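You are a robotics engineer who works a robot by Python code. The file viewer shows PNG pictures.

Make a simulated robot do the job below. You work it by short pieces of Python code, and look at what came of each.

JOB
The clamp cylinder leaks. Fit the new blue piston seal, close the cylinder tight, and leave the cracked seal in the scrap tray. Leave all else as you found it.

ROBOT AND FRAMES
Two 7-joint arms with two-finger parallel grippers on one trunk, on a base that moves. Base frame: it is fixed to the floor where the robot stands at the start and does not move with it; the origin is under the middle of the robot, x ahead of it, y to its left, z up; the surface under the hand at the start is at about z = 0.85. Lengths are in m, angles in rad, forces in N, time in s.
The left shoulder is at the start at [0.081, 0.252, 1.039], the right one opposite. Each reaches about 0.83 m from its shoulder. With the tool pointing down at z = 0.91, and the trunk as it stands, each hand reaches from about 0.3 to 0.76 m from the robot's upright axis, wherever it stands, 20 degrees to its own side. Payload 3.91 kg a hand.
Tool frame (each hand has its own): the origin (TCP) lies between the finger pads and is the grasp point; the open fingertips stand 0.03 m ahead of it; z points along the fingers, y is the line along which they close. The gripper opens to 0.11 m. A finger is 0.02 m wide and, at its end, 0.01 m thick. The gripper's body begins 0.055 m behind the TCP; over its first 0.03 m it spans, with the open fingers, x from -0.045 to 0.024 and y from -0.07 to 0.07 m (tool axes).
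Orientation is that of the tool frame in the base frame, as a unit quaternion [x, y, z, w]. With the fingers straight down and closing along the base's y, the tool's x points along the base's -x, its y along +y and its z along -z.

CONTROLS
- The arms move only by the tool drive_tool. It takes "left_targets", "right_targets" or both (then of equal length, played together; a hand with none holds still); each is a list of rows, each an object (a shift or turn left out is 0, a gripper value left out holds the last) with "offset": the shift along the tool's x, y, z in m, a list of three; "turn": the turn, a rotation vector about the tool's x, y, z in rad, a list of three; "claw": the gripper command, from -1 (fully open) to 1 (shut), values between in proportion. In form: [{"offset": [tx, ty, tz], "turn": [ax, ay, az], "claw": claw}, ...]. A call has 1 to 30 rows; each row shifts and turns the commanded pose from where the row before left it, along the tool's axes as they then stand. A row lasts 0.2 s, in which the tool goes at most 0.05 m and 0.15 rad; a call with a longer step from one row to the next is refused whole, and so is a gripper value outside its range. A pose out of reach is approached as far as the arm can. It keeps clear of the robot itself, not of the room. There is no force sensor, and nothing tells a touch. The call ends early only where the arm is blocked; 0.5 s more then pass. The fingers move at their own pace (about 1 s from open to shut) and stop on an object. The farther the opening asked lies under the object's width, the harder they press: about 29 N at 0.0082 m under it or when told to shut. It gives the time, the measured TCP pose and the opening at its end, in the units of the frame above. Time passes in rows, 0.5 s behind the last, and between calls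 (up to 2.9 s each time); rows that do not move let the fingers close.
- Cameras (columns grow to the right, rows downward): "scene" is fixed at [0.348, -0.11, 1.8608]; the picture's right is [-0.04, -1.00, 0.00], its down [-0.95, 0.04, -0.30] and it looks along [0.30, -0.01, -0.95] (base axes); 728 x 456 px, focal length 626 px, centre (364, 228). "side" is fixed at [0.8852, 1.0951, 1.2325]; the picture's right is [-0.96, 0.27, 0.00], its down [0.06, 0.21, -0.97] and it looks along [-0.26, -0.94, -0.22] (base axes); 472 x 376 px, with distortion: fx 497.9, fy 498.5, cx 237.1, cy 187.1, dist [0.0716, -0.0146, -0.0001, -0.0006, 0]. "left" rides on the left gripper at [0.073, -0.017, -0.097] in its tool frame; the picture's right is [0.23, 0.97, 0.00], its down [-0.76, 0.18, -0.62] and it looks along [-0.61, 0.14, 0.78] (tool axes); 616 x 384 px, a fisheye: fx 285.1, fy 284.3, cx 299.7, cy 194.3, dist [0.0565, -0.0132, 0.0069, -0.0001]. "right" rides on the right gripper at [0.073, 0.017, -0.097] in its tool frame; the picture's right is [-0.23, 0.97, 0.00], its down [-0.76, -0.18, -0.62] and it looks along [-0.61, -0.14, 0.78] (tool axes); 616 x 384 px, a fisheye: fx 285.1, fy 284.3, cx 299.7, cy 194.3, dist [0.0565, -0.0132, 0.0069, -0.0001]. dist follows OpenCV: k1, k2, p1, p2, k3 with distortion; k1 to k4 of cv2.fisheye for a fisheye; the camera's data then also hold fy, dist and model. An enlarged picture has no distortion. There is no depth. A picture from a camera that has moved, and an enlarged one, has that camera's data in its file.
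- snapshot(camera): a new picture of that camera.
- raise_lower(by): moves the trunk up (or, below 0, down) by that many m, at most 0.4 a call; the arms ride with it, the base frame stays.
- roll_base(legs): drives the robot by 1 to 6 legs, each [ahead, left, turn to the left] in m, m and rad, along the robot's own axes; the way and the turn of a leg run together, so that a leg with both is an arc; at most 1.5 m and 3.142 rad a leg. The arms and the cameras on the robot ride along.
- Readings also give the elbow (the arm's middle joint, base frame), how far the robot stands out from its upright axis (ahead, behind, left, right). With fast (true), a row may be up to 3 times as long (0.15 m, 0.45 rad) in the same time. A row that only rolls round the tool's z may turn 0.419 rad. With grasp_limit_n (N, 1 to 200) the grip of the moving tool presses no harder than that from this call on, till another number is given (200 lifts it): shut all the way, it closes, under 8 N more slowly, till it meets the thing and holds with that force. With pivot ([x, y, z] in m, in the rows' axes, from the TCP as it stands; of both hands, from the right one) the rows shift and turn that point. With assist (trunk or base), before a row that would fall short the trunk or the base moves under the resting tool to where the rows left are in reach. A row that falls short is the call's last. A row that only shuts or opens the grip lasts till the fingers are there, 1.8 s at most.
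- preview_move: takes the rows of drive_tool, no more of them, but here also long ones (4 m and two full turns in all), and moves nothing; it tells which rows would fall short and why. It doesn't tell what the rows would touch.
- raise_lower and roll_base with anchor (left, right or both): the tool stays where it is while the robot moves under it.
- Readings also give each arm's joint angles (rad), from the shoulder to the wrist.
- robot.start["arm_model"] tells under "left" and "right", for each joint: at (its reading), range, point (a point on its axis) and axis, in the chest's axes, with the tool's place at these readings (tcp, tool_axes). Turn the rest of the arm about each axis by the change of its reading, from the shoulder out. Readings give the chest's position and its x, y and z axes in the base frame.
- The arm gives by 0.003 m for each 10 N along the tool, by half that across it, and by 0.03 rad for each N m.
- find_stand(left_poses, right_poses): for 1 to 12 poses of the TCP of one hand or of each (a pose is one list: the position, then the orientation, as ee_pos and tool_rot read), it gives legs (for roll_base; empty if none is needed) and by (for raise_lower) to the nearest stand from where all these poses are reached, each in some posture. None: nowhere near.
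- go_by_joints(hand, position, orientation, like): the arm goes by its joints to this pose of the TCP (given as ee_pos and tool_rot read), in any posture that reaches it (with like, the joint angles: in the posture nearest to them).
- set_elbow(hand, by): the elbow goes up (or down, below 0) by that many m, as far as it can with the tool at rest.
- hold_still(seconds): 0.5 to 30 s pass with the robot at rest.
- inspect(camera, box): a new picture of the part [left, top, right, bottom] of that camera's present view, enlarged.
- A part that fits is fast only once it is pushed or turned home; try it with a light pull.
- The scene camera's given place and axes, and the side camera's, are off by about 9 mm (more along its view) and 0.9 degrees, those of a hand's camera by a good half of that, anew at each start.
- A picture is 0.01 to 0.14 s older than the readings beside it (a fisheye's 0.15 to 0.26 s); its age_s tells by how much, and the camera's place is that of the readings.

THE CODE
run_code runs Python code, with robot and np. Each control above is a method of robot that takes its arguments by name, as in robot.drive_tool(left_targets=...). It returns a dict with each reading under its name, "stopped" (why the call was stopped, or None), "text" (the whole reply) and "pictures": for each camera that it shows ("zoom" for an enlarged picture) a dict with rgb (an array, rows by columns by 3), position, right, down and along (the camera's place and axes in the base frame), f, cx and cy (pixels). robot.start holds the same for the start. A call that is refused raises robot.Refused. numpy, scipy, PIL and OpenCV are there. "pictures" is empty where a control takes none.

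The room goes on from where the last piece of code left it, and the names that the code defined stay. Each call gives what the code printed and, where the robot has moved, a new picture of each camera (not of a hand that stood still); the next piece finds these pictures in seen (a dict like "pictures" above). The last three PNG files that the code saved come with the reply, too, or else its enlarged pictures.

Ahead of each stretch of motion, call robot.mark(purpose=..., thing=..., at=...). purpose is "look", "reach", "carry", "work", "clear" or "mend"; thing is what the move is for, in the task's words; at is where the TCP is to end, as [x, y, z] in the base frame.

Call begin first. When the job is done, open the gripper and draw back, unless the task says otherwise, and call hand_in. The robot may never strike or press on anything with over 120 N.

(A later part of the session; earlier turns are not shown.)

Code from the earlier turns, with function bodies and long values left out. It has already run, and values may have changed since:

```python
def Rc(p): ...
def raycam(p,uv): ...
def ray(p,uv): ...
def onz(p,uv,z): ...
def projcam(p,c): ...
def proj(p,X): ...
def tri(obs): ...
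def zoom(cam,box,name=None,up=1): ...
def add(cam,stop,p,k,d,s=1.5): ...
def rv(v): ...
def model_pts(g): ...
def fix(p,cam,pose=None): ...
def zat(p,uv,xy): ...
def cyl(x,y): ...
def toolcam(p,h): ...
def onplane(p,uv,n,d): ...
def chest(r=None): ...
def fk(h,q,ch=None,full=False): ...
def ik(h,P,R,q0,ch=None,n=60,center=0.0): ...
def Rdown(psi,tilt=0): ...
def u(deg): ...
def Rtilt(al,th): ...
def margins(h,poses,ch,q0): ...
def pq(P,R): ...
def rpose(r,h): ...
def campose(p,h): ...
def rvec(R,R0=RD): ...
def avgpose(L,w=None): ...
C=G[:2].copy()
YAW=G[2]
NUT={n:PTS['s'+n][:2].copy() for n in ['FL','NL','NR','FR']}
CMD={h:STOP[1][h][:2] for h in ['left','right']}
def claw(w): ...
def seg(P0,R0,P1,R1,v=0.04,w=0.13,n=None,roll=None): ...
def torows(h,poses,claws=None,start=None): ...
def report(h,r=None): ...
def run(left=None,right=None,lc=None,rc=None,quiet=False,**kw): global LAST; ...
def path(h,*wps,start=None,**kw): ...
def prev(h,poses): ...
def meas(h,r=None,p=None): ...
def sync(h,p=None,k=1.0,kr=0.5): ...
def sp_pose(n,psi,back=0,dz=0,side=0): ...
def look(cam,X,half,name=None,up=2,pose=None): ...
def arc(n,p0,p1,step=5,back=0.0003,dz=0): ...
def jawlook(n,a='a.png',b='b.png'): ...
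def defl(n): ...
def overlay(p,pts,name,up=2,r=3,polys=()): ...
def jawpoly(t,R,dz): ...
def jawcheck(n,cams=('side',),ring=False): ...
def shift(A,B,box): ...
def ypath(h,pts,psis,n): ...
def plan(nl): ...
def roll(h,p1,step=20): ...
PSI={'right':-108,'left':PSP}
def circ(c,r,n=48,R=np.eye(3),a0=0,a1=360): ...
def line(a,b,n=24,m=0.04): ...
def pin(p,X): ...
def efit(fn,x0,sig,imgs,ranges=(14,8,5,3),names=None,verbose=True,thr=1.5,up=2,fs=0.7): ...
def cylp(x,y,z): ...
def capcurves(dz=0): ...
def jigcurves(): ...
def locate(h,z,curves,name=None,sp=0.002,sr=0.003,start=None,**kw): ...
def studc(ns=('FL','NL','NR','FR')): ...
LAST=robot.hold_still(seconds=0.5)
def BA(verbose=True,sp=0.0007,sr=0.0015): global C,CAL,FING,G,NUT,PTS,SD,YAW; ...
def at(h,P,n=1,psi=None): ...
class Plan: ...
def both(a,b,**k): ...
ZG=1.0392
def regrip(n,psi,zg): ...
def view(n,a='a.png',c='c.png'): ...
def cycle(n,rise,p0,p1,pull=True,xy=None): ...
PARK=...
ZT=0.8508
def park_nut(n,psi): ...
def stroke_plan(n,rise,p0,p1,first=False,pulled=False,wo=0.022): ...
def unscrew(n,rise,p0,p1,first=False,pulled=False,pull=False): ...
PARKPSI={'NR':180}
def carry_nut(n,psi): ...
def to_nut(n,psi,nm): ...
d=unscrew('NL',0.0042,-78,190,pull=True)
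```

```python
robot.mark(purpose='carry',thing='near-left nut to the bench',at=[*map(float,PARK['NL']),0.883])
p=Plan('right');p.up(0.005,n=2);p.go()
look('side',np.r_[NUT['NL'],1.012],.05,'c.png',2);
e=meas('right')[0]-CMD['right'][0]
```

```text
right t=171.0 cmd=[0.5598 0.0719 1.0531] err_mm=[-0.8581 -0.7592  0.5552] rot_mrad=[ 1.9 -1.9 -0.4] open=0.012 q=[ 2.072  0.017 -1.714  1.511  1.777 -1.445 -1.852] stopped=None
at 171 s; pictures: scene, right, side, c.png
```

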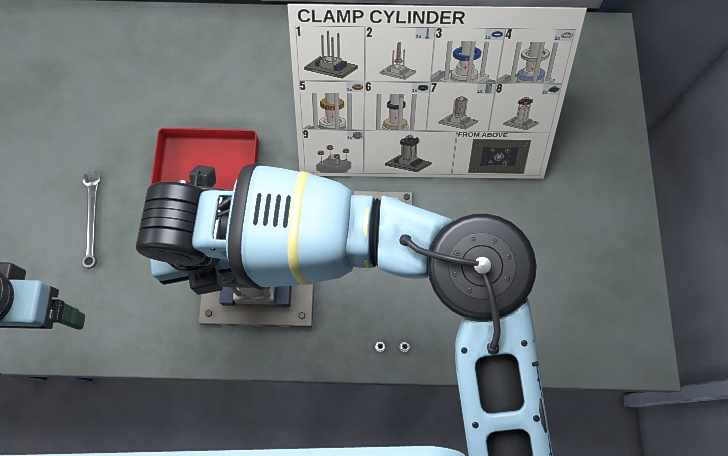

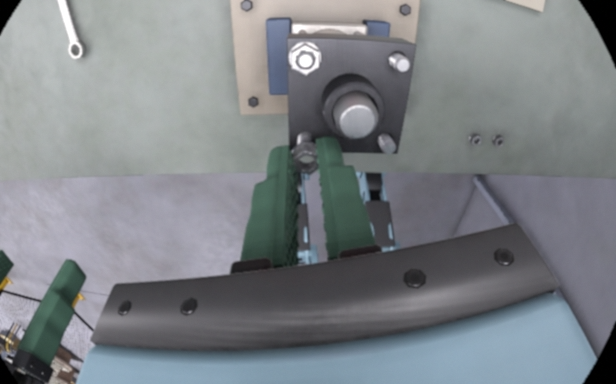

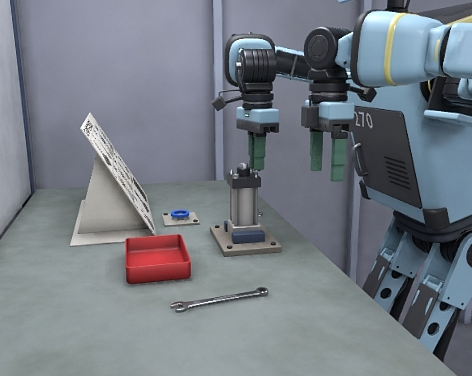

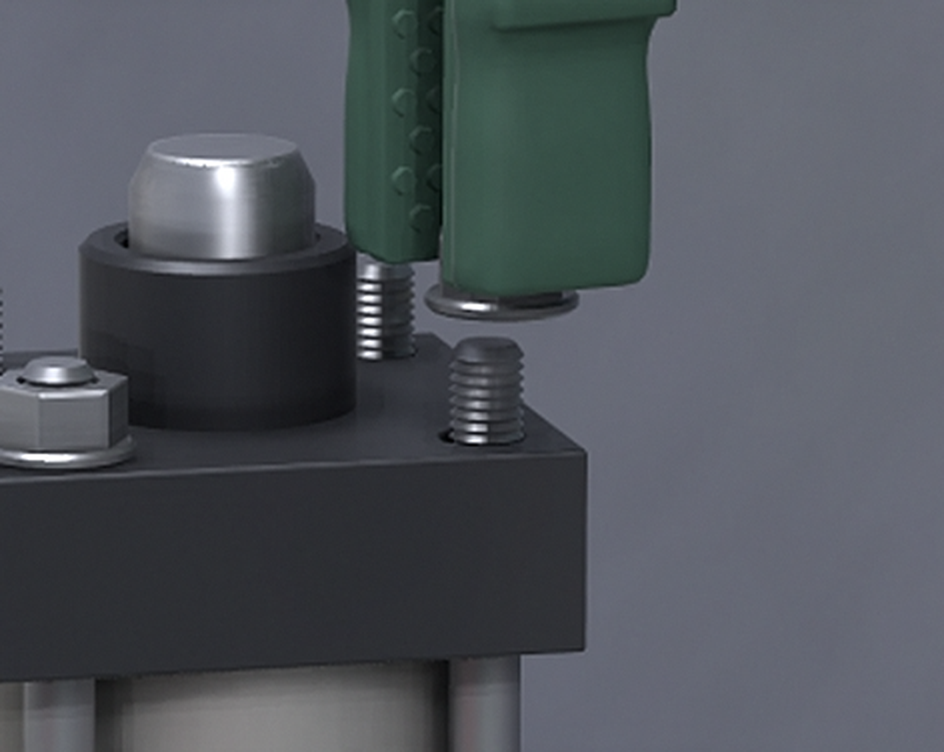

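```python
def carry_nut(n,psi,dz=0,first=0.008):
    robot.mark(purpose='carry',thing='nut to the bench',at=[*map(float,PARK[n]),0.883])
    p=Plan('right')
    if first: p.up(first,n=2)
    p.z(1.076,n=1);xy=PARK[n];ps=p.psi
    p.yaw_to(np.r_[xy+[0.01,0.015],1.06],ps+(psi-ps)*.5).yaw_to([*xy,0.905],psi).z(ZT+0.037+dz,n=1).z(ZT+0.0318+dz,n=1).wait().grip(claw(0.024))
    p.go();PARKPSI[n]=psi
    return zoom('right',[255,110,355,210],'a.png',1)
carry_nut('NL',120,dz=0.0007,first=0)
for a in (-100,-106,-112):
    p=Plan('right');p.up(0.03,n=1).yaw_to([0.5,-0.08,1.07],70).yaw_to([*NUT['FL'],1.07],20).roll(a,23.5).z(1.04,n=1).roll(a+360,23);prev('right',p.P)
```

```text
right t=174.2 cmd=[ 0.48   -0.105   0.8833] err_mm=[-1.1726  0.0045 -0.7996] rot_mrad=[-1.4 -5.6 -0.3] open=0.0239 q=[ 1.876  0.489 -2.046  2.103  1.314 -1.168 -0.429] stopped=None
right preview: right hand would fall short: row 19 (row 19: joint 7 at its end (1 is at the shoulder); short by 0.002 m and 0.209 rad; another posture of the arm reaches the last pose; with assist the robot looks for a place from which the rows are in reach)
right preview: right hand would fall short: row 19 (row 19: joint 7 at its end (1 is at the shoulder); short by 0.0 m and 0.105 rad; another posture of the arm reaches the last pose; with assist the robot looks for a place from which the rows are in reach)
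right preview: every row is in reach
at 174 s; pictures: scene, right, side, a.png
```

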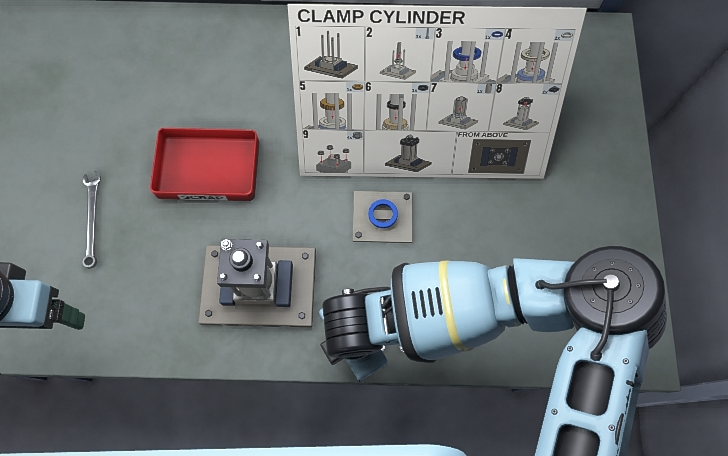

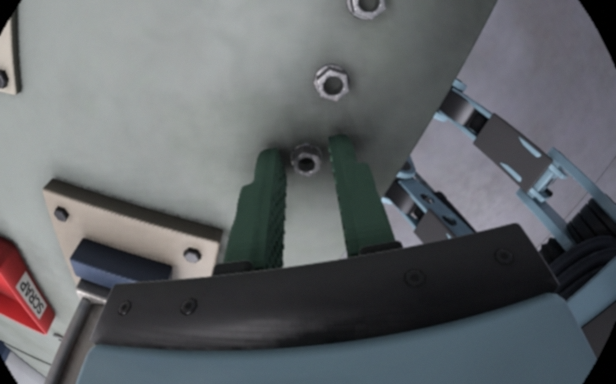

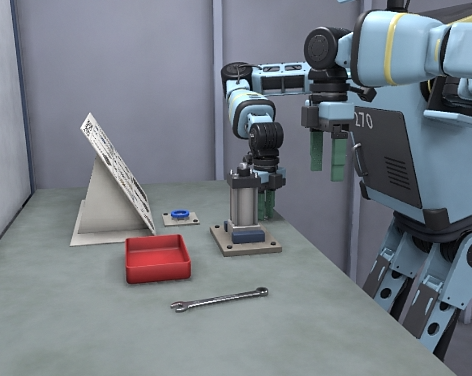

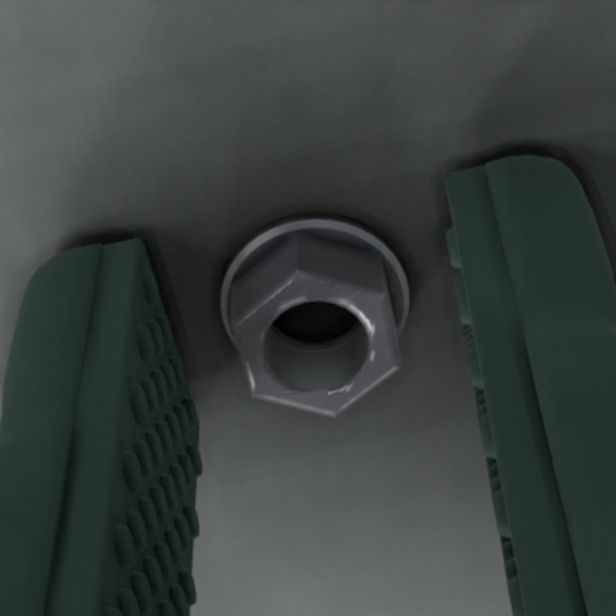

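```python
tt=to_nut('FL',-113,'far-left nut')
```

```text
right t=179.8 cmd=[0.6063 0.0697 1.07  ] err_mm=[-0.1134  0.4545  0.862 ] rot_mrad=[-3.3 -1.9 26.1] open=0.0223 q=[ 2.471 -0.178 -2.244  1.316  2.424 -1.119  3.016] stopped=None
["right joints allow a turn about the tool's z of: [0.0, -6.283]"]
efit inliers 88 of 123 / 176
right vision-cmd mm [-0.4129  0.5889  0.5501] mrad [-4.4542  2.0552 25.6161]  vision-reading mm [-0.5366  0.4534 -0.047 ]
stud in tool [-0.0001  0.0006  0.0546]
at 180 s; pictures: scene, right, side, b.png
```

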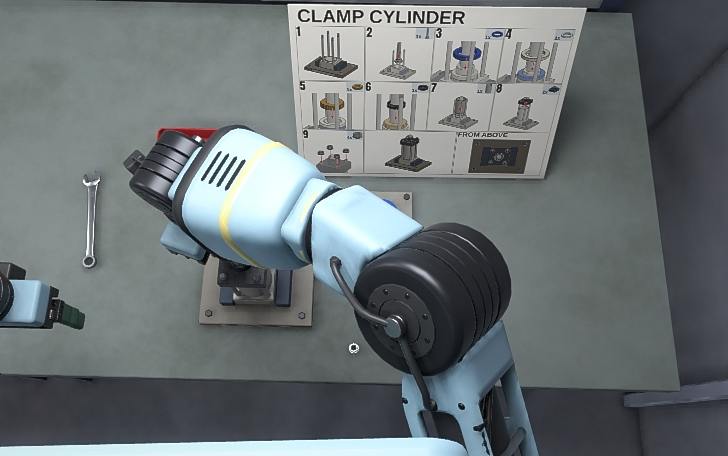

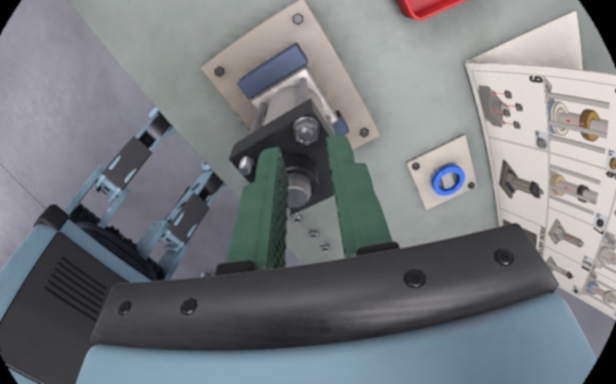

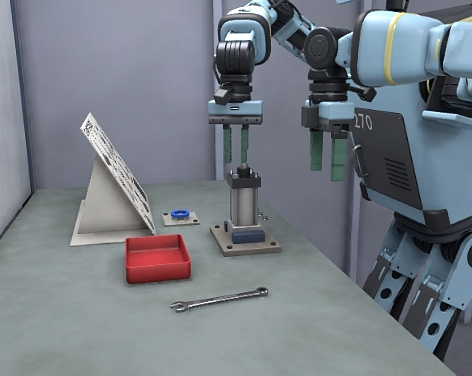

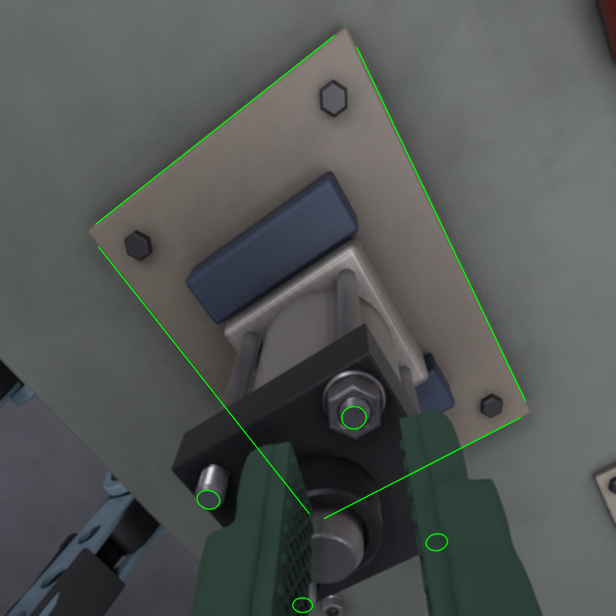

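```python
p=Plan('right');p.yaw_to([*NUT['FL'],1.058],-110,n=1).z(ZG+.008,n=1).z(ZG,n=2).grip(1);p.go()
robot.mark(purpose='work',thing='far-left nut, unscrew',at=[*map(float,NUT['FL']),1.044])
p=Plan('right');p.roll(244,23);p.go()
```

```text
right t=181.4 cmd=[0.6063 0.0697 1.0392] err_mm=[ 0.4323 -0.4335 -0.0176] rot_mrad=[-2.1 -3.7 25.4] open=0.0131 q=[ 2.389 -0.171 -2.232  1.325  2.332 -1.086  3.011] stopped=None
right t=185.1 cmd=[0.6063 0.0697 1.0392] err_mm=[-0.2365 -2.3127  1.9425] rot_mrad=[-0.8  1.9 27.7] open=0.0124 q=[ 1.981 -0.01  -1.677  1.316  1.709 -1.497 -2.974] stopped=None
at 185 s; pictures: scene, right, side
```

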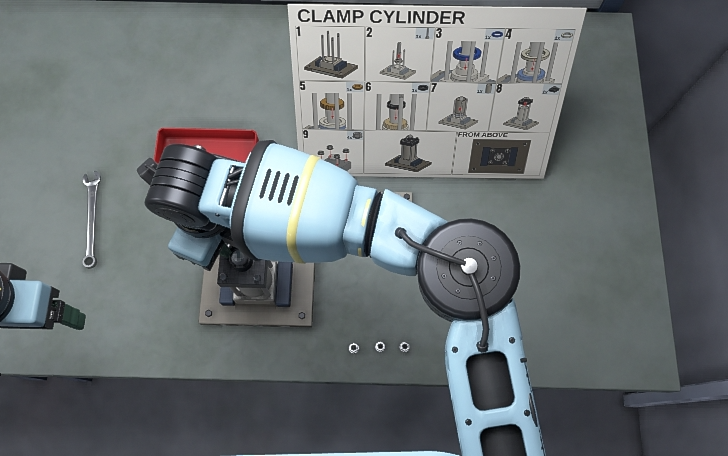

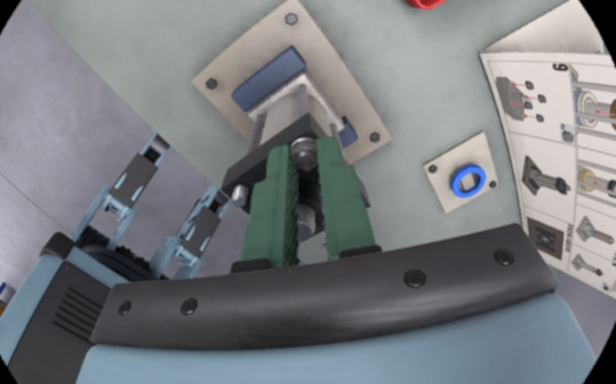

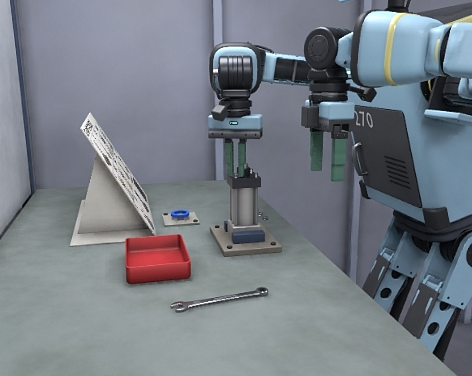

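```python
CMD['right']=(CMD['right'][0]+[-.0003,0,0],rv([0,0,0.026])@CMD['right'][1]);PSI['right']=244+1.5
unscrew('FL',0.0013,-109,245)
unscrew('FL',0.0025,-109,245)
d=unscrew('FL',0.0038,-109,245,pull=True);print(d);report('right')
tt=view('FL')
```

```text
FL rise 0.0013 grip err [-0.0976 -1.2884 -0.0845] 0.0121 end err [-0.5971 -2.3092  0.5842] 0.0121 194.0
FL rise 0.0025 grip err [ 0.6983 -0.1659  1.2711] 0.012 end err [ 0.0899 -2.1042  0.8148] 0.0121 203.0
FL rise 0.0038 grip err [ 0.4516 -0.2347 -0.4617] 0.0121 end err [-0.2076 -1.5665 -0.8069] 0.0121 212.1
-0.00034519046044168
right t=212.1 cmd=[0.6063 0.0697 1.0477] err_mm=[-0.2076 -1.5665 -0.8069] rot_mrad=[-2.1  3.3  3.5] open=0.0121 q=[ 2.012 -0.014 -1.689  1.312  1.738 -1.494 -2.972] stopped=None
efit inliers 92 of 108 / 176
right vision-cmd mm [ 0.0857 -0.7986  0.0568] mrad [-3.4316  6.2197 -0.4087]  vision-reading mm [-0.1971  0.0649  0.9418]
at 212 s; pictures: scene, right, side, a.png, c.png
```

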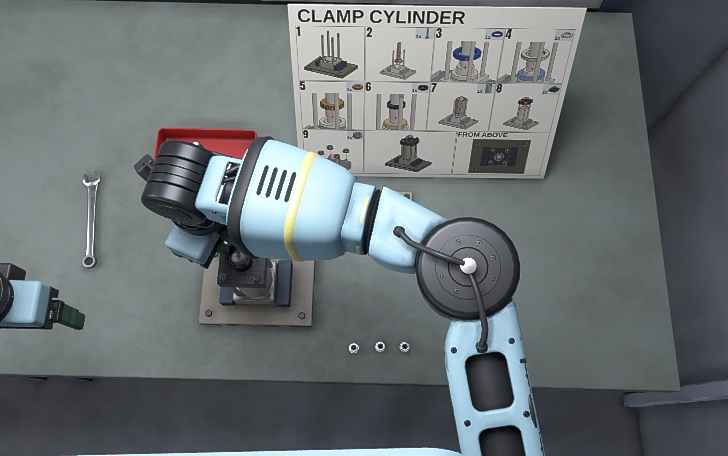

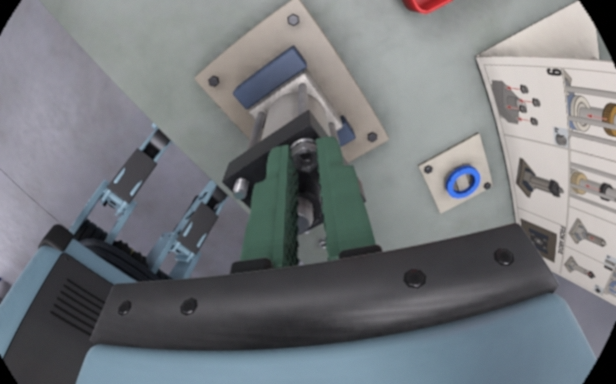

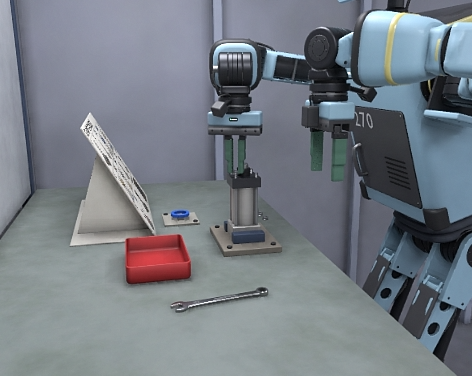

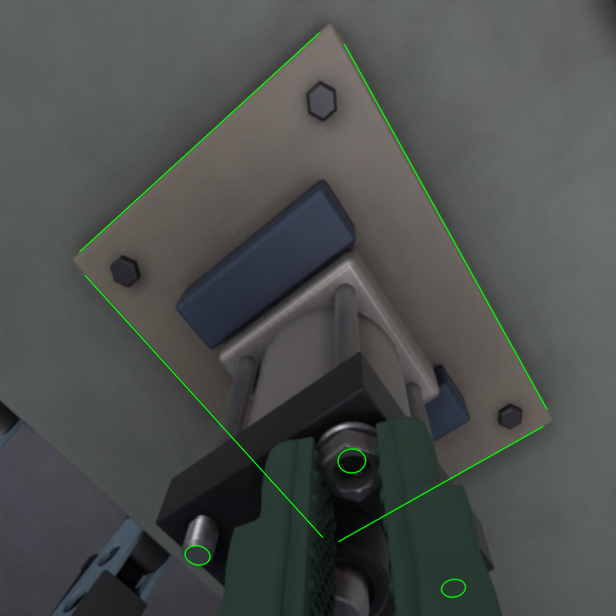

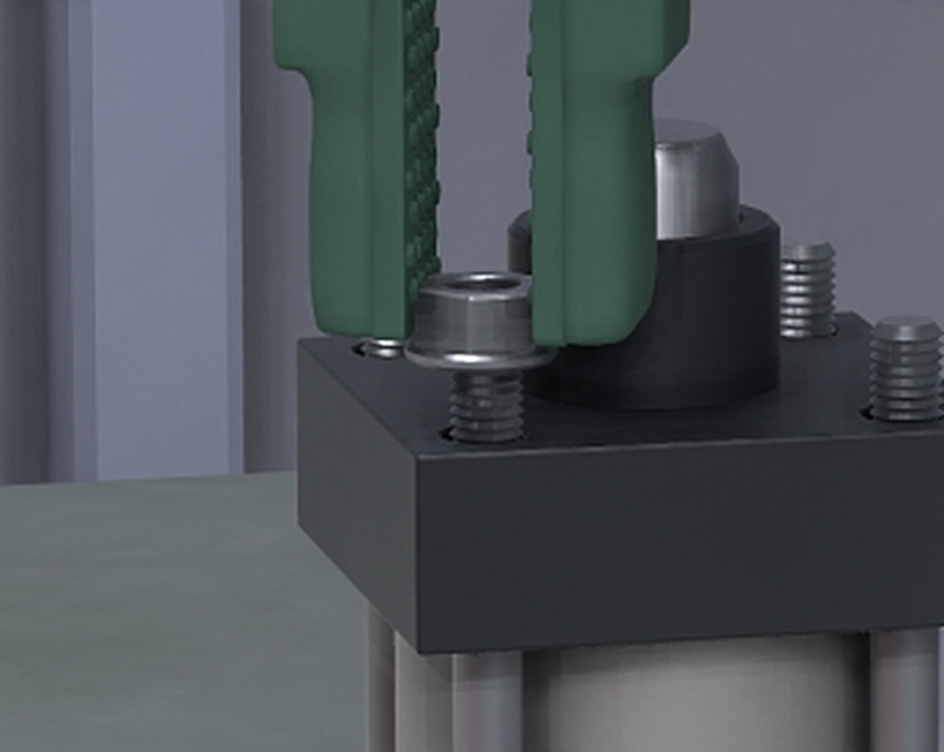

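```python
carry_nut('FL',120,dz=0.0003)
PSI['left']=-2.7;PC=np.degrees(YAW)
robot.mark(purpose='reach',thing='cylinder cap',at=[*map(float,C),1.018])
a=Plan('right');a.up(0.03,n=1).yaw_to([0.50,-0.24,1.06],150)
b=Plan('left');b.wait(2).yaw_to([C[0]-.01,C[1]+.04,1.085],PC).to([*C,1.072],n=2).wait()
both(a,b)
z=zoom('left',[200,60,400,260]);tt=locate('left',z,studc()+jigcurves(),'b.png',ranges=(14,8,4,2))
pc=fix(z,'left',tt)
def capfit(views,x0=(0,0,0,0),names=None,**k):
    def cv(x):
        R=rv([0,0,YAW+x[3]]);P=[np.r_[C,G[3]]+x[:3]+R@[sx*G[5],sy*G[5],0] for sx,sy in [(1,1),(-1,1),(-1,-1),(1,-1)]]
        return [line(P[i],P[(i+1)%4]) for i in range(4)]
    return efit(lambda x:[(p,cv(x)) for p in views],x0,[.001,.001,.0003,.02],views,names=names,**k)
print('cap offset',capfit([pc],names=['c.png'],up=1))
```

```text
right t=217.0 cmd=[ 0.48   -0.065   0.8829] err_mm=[-0.1029  0.5881 -0.7768] rot_mrad=[-1.9 -3.7 -0.2] open=0.0242 q=[ 1.866  0.36  -2.026  2.025  1.347 -1.168 -0.382] stopped=None
left t=219.6 cmd=[0.5819 0.0475 1.072 ] err_mm=[-2.5949  0.4554 -1.2046] rot_mrad=[ 5.6 -0.2  1.7] open=0.0849 q=[ 2.032  0.365 -1.639  1.735 -1.421  1.541 -1.822] stopped=None
right t=219.6 cmd=[ 0.5  -0.24  1.06] err_mm=[ 0.2     1.33   -3.1591] rot_mrad=[ 3.8 -1.  -4.1] open=0.0242 q=[ 2.251  0.984 -1.908  2.243  1.728 -1.428 -1.407] stopped=None
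efit inliers 106 of 121 / 176
left vision-cmd mm [-3.3219 -0.9545 -0.6842] mrad [ 6.4562 -1.5369  2.3189]  vision-reading mm [-0.3444 -1.4127 -0.1702]
efit inliers 84 of 96 / 96
cap offset [ 0.0003 -0.0004  0.0006 -0.0021]
at 220 s; pictures: scene, right, left, side, a.png, b.png, c.png
```

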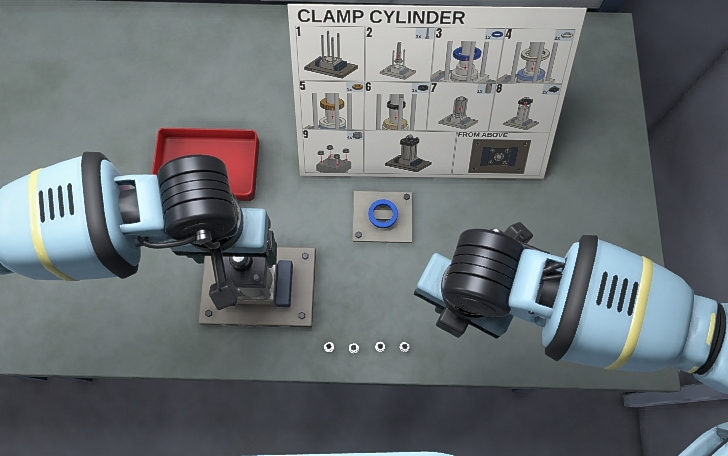

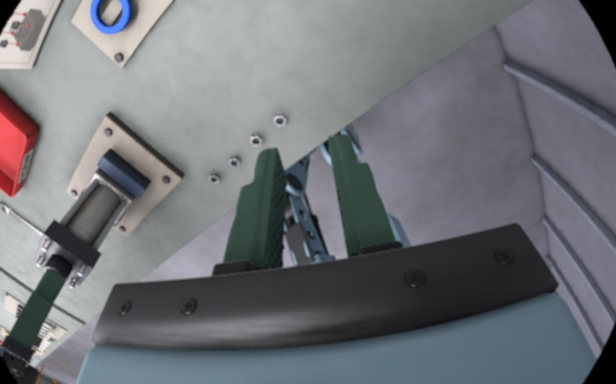

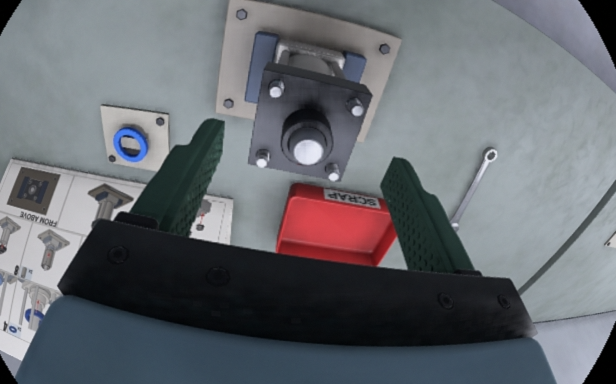

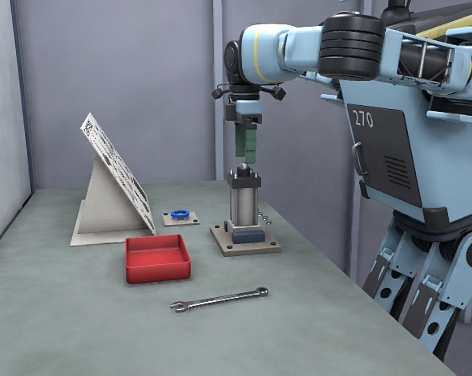

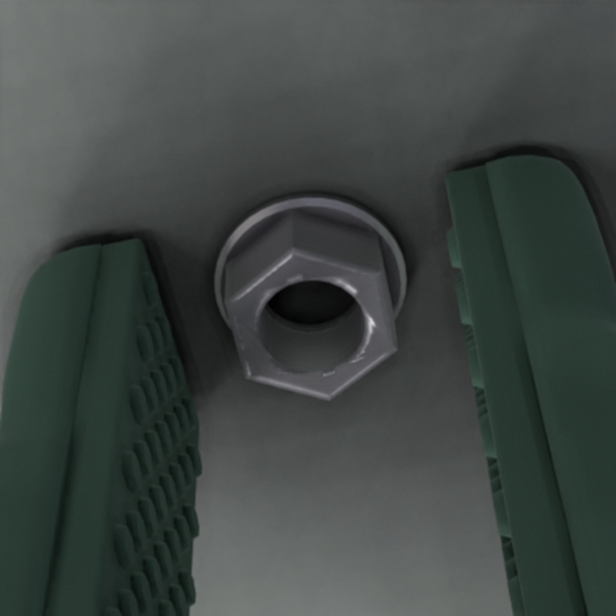

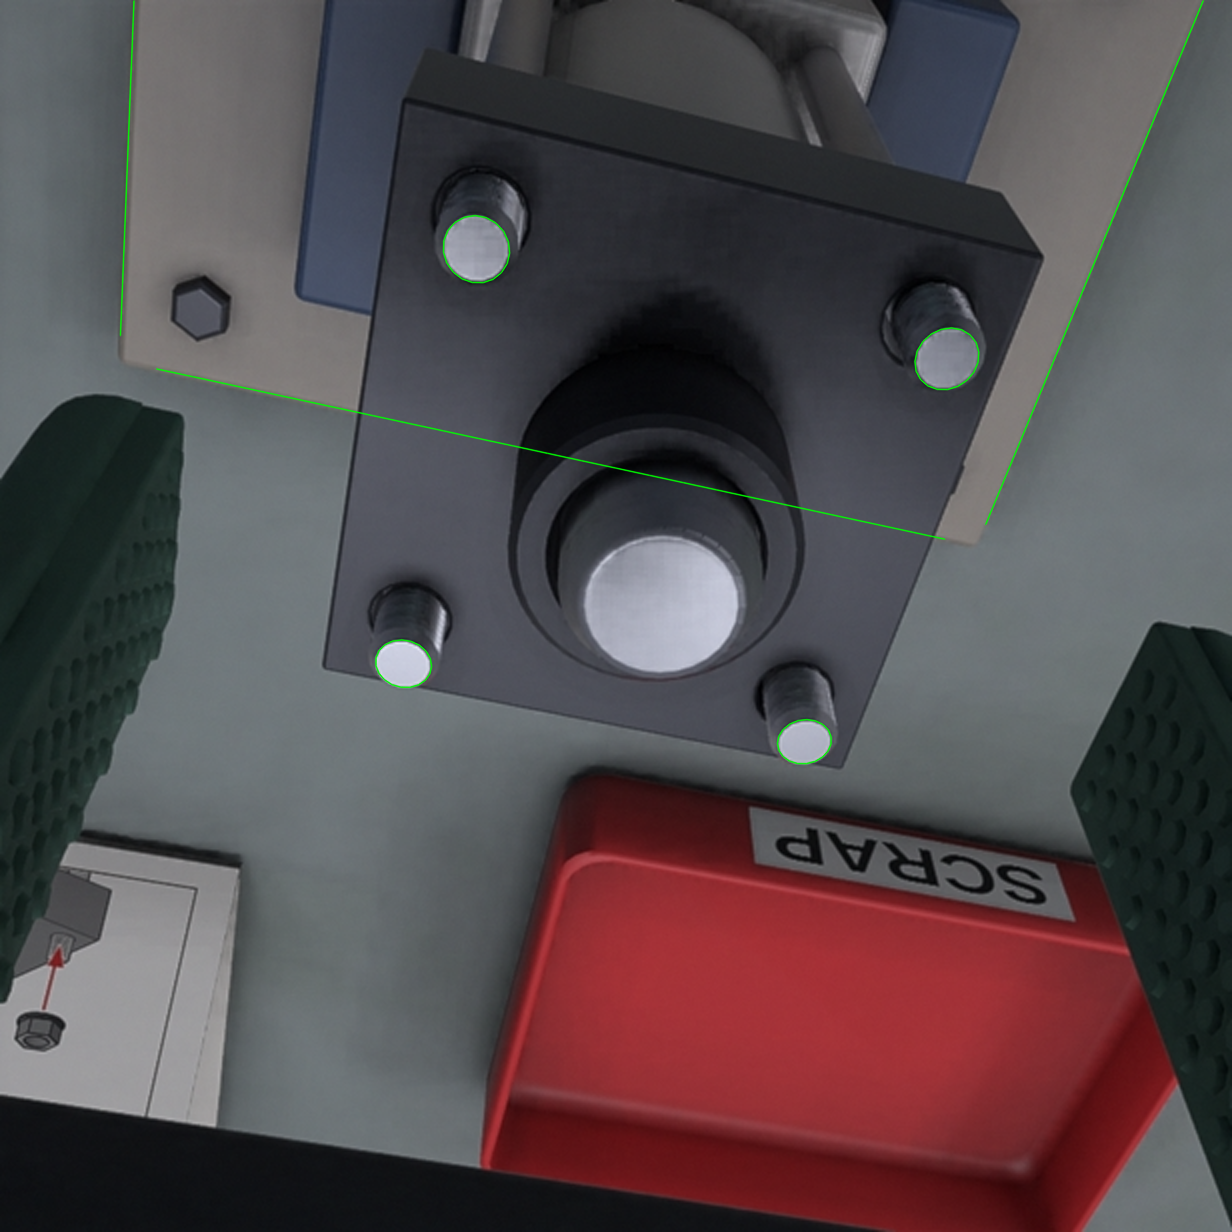

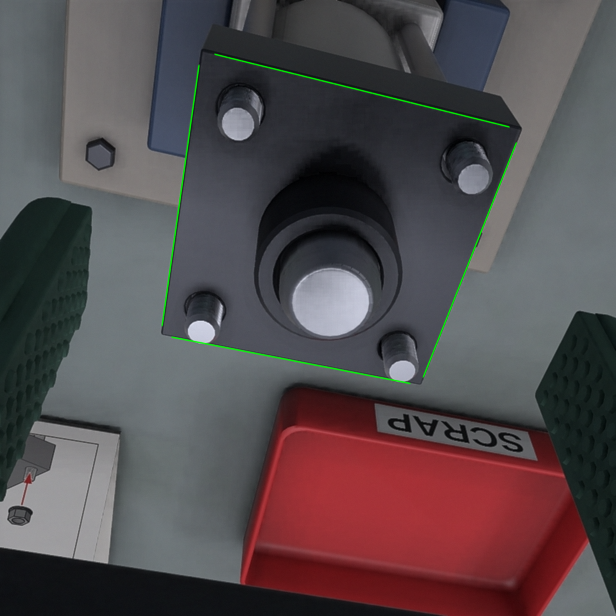

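```python
def adj(h,dp=(0,0,0),dr=(0,0,0)): CMD[h]=(CMD[h][0]+np.array(dp)*1e-3,rv(np.array(dr)*1e-3)@CMD[h][1])
adj('left',(-2.5,-0.6,-0.9),(4,0,1))
p=Plan('left');p.to([*C,1.03],Rdown(PC),n=2).z(1.018,n=2).grip(1);p.go()
robot.mark(purpose='carry',thing='cylinder cap to the bench',at=[0.55,0.215,0.885])
p=Plan('left');p.up(0.008,n=2);p.go()
look('side',np.r_[C,1.0],.06,'c.png',2);
```

```text
left t=222.0 cmd=[0.5819 0.0475 1.018 ] err_mm=[1.1658 0.4841 1.5786] rot_mrad=[-4.2 -1.6  3.6] open=0.0645 q=[ 1.944  0.367 -1.688  1.735 -1.513  1.466 -1.822] stopped=None
left t=222.7 cmd=[0.5819 0.0475 1.026 ] err_mm=[ 0.9894  0.3861 -0.9694] rot_mrad=[-3.9  0.4  3.5] open=0.0645 q=[ 1.953  0.367 -1.681  1.731 -1.501  1.477 -1.827] stopped=None
at 223 s; pictures: scene, left, side, c.png
```

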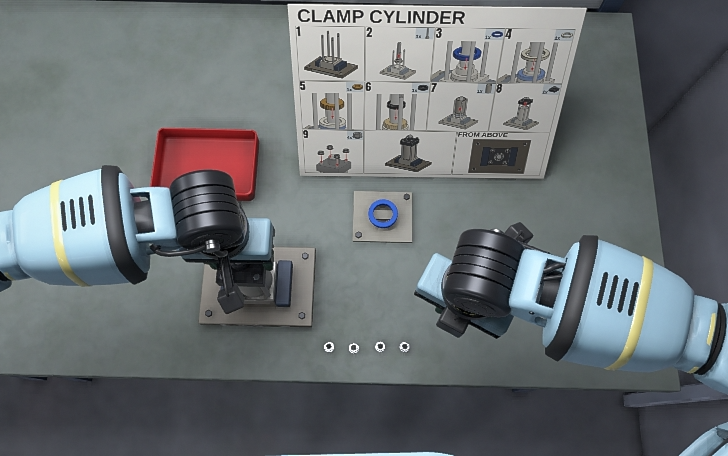

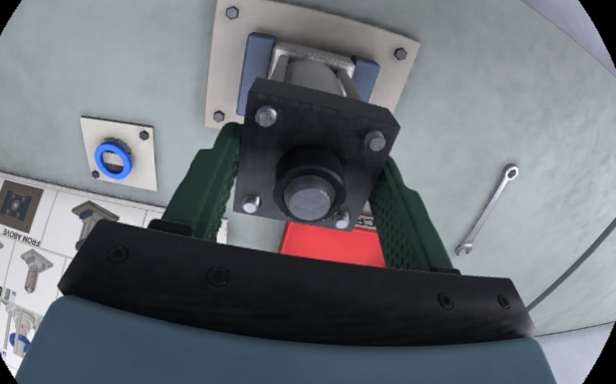

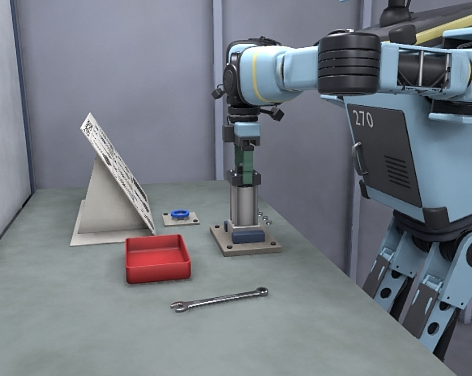

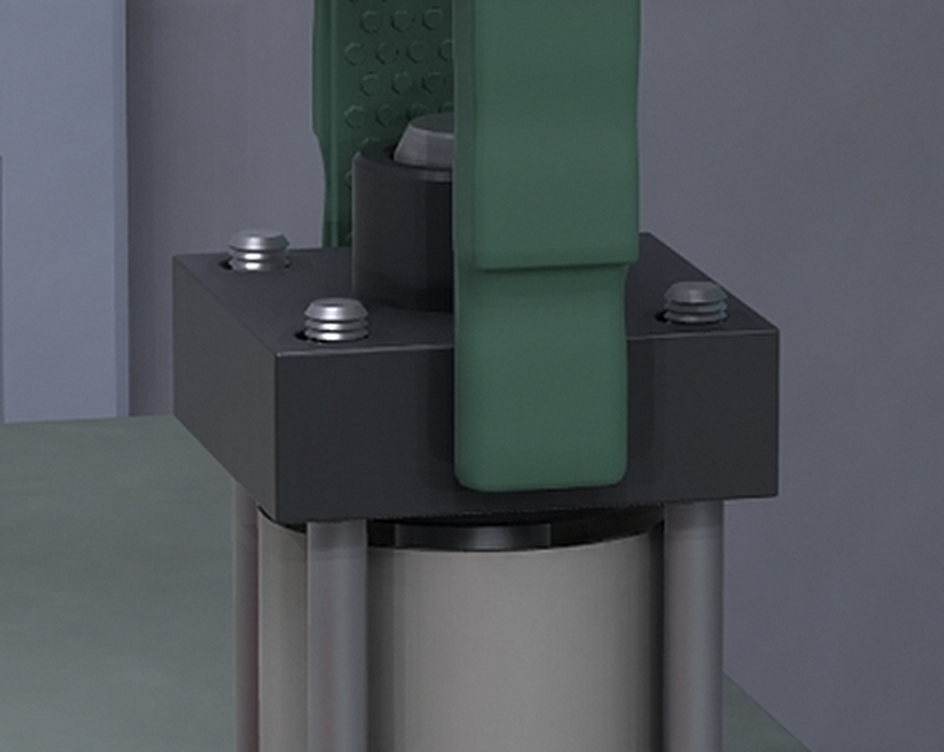

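```python
p=Plan('left');p.z(1.088,n=5).yaw_to([0.56,0.17,1.07],PC);p.go()
look('side',CMD['left'][0]-[0,0,.03],.06,'a.png',2);look('scene',np.r_[C,0.98],.06,'b.png',2);look('side',np.r_[C,1.0],.06,'c.png',2);
```

```text
left t=225.0 cmd=[0.56 0.17 1.07] err_mm=[1.1215 0.5218 2.6786] rot_mrad=[-5.9 -1.6  3.3] open=0.0645 q=[ 2.051  0.735 -1.642  1.979 -1.428  1.559 -1.946] stopped=None
at 225 s; pictures: scene, left, side, a.png, b.png, c.png
```

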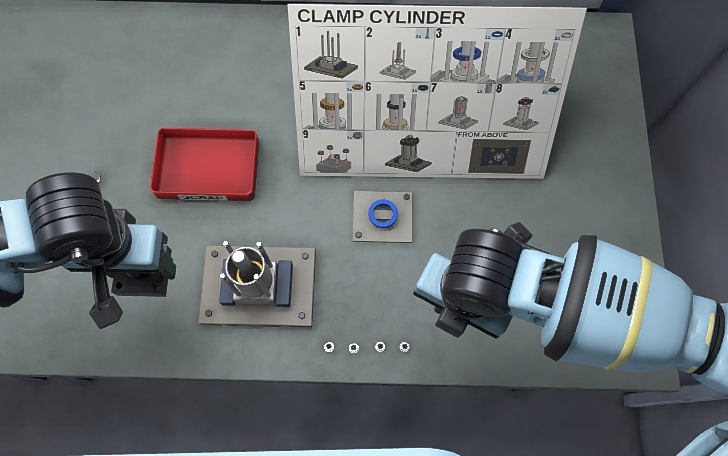

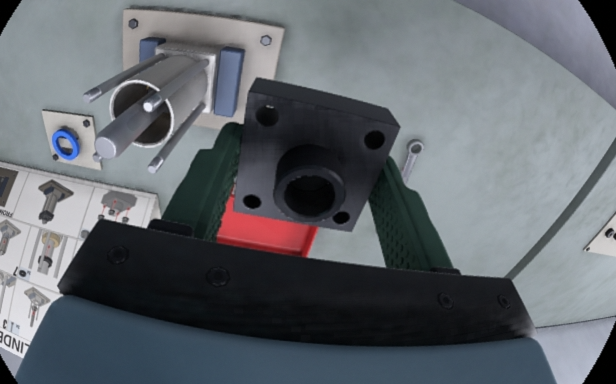

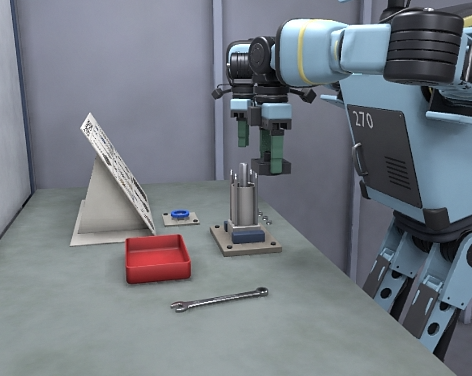

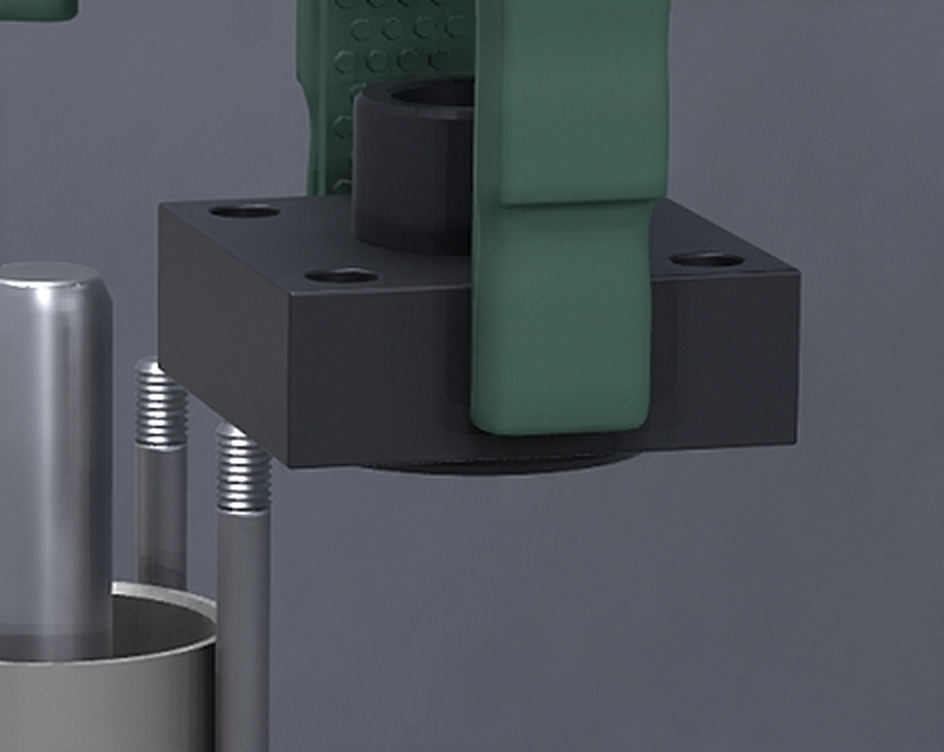

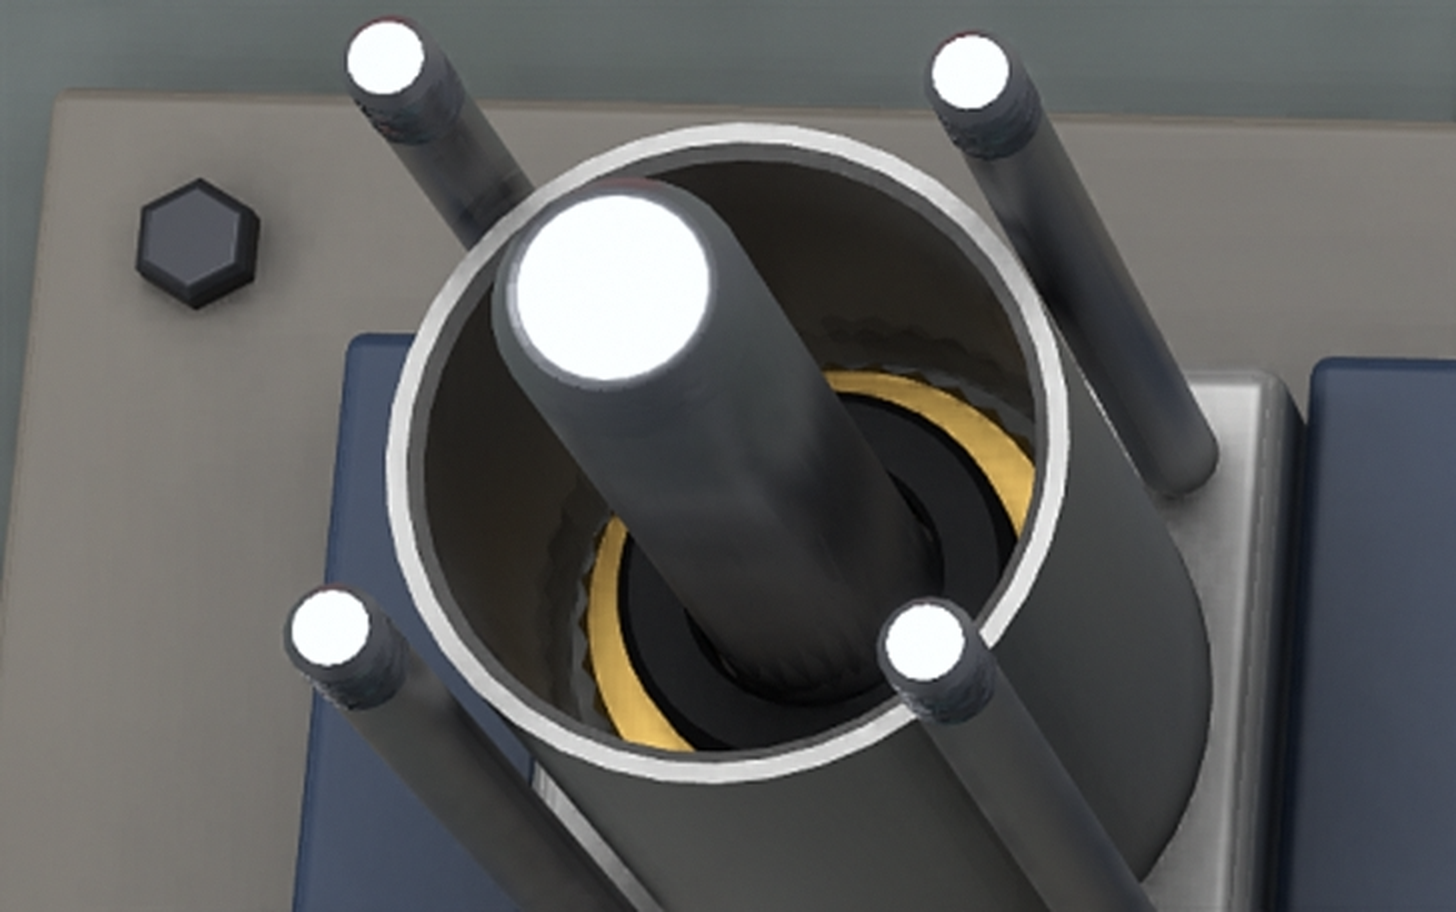

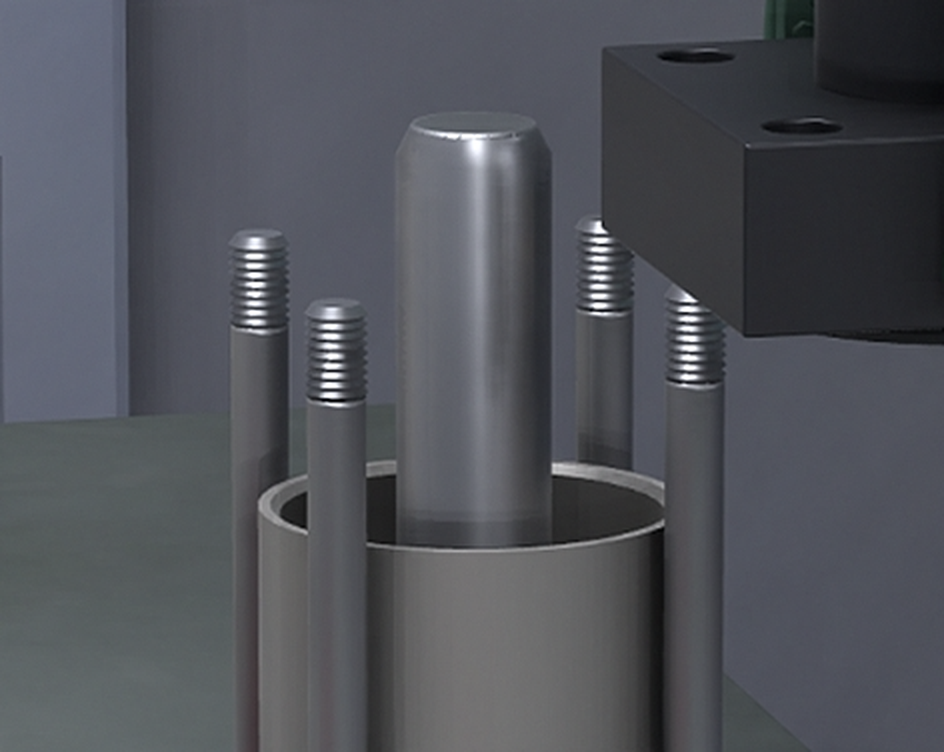

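```python
adj('left',(0.7,0.3,0.8),(-3,0,1))
CAPP=np.array([0.545,0.22]);BARP=np.array([0.52,0.32])
p=Plan('left');p.to([CAPP[0],CAPP[1]-.005,1.0],Rdown(PC)).to([*CAPP,0.905]).z(0.893,n=1).z(0.8875,n=2).wait();p.go()
Za=look('side',np.r_[CAPP,0.865],.06,'a.png',2)
p=Plan('left');p.grip(claw(0.082));p.go();CAPGRIP=meas('left')
robot.mark(purpose='reach',thing='barrel',at=[*map(float,C),0.992])
p=Plan('left');p.up(0.045,n=2).to([0.555,0.17,1.07],c=claw(0.074)).to([*C,1.075]).to([*C,1.05],n=2).wait();p.go()
z=zoom('left',[200,40,400,240]);tt=locate('left',z,studc()+jigcurves(),'b.png',ranges=(14,8,4,2))
```

```text
left t=227.1 cmd=[0.545  0.22   0.8875] err_mm=[ 2.4542 -0.0773  0.4695] rot_mrad=[-4.  -1.8  3.7] open=0.0645 q=[ 1.756  0.843 -1.854  1.981 -1.798  1.262 -1.998] stopped=None
left t=227.7 cmd=[0.545  0.22   0.8875] err_mm=[ 2.7071 -0.3853 -1.1659] rot_mrad=[-4.3 -1.5  3.5] open=0.0816 q=[ 1.752  0.841 -1.855  1.979 -1.801  1.258 -1.998] stopped=None
left t=230.6 cmd=[0.5819 0.0475 1.05  ] err_mm=[ 2.4743 -0.6777  0.2886] rot_mrad=[-2.   0.4  1.6] open=0.0737 q=[ 2.009  0.361 -1.658  1.726 -1.45   1.511 -1.829] stopped=None
efit inliers 99 of 117 / 176
left vision-cmd mm [ 0.3551 -1.0438  1.6663] mrad [-1.6147 -2.5867  0.5633]  vision-reading mm [-1.8629 -0.2258  0.7721]
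at 231 s; pictures: scene, left, side, a.png, b.png
```

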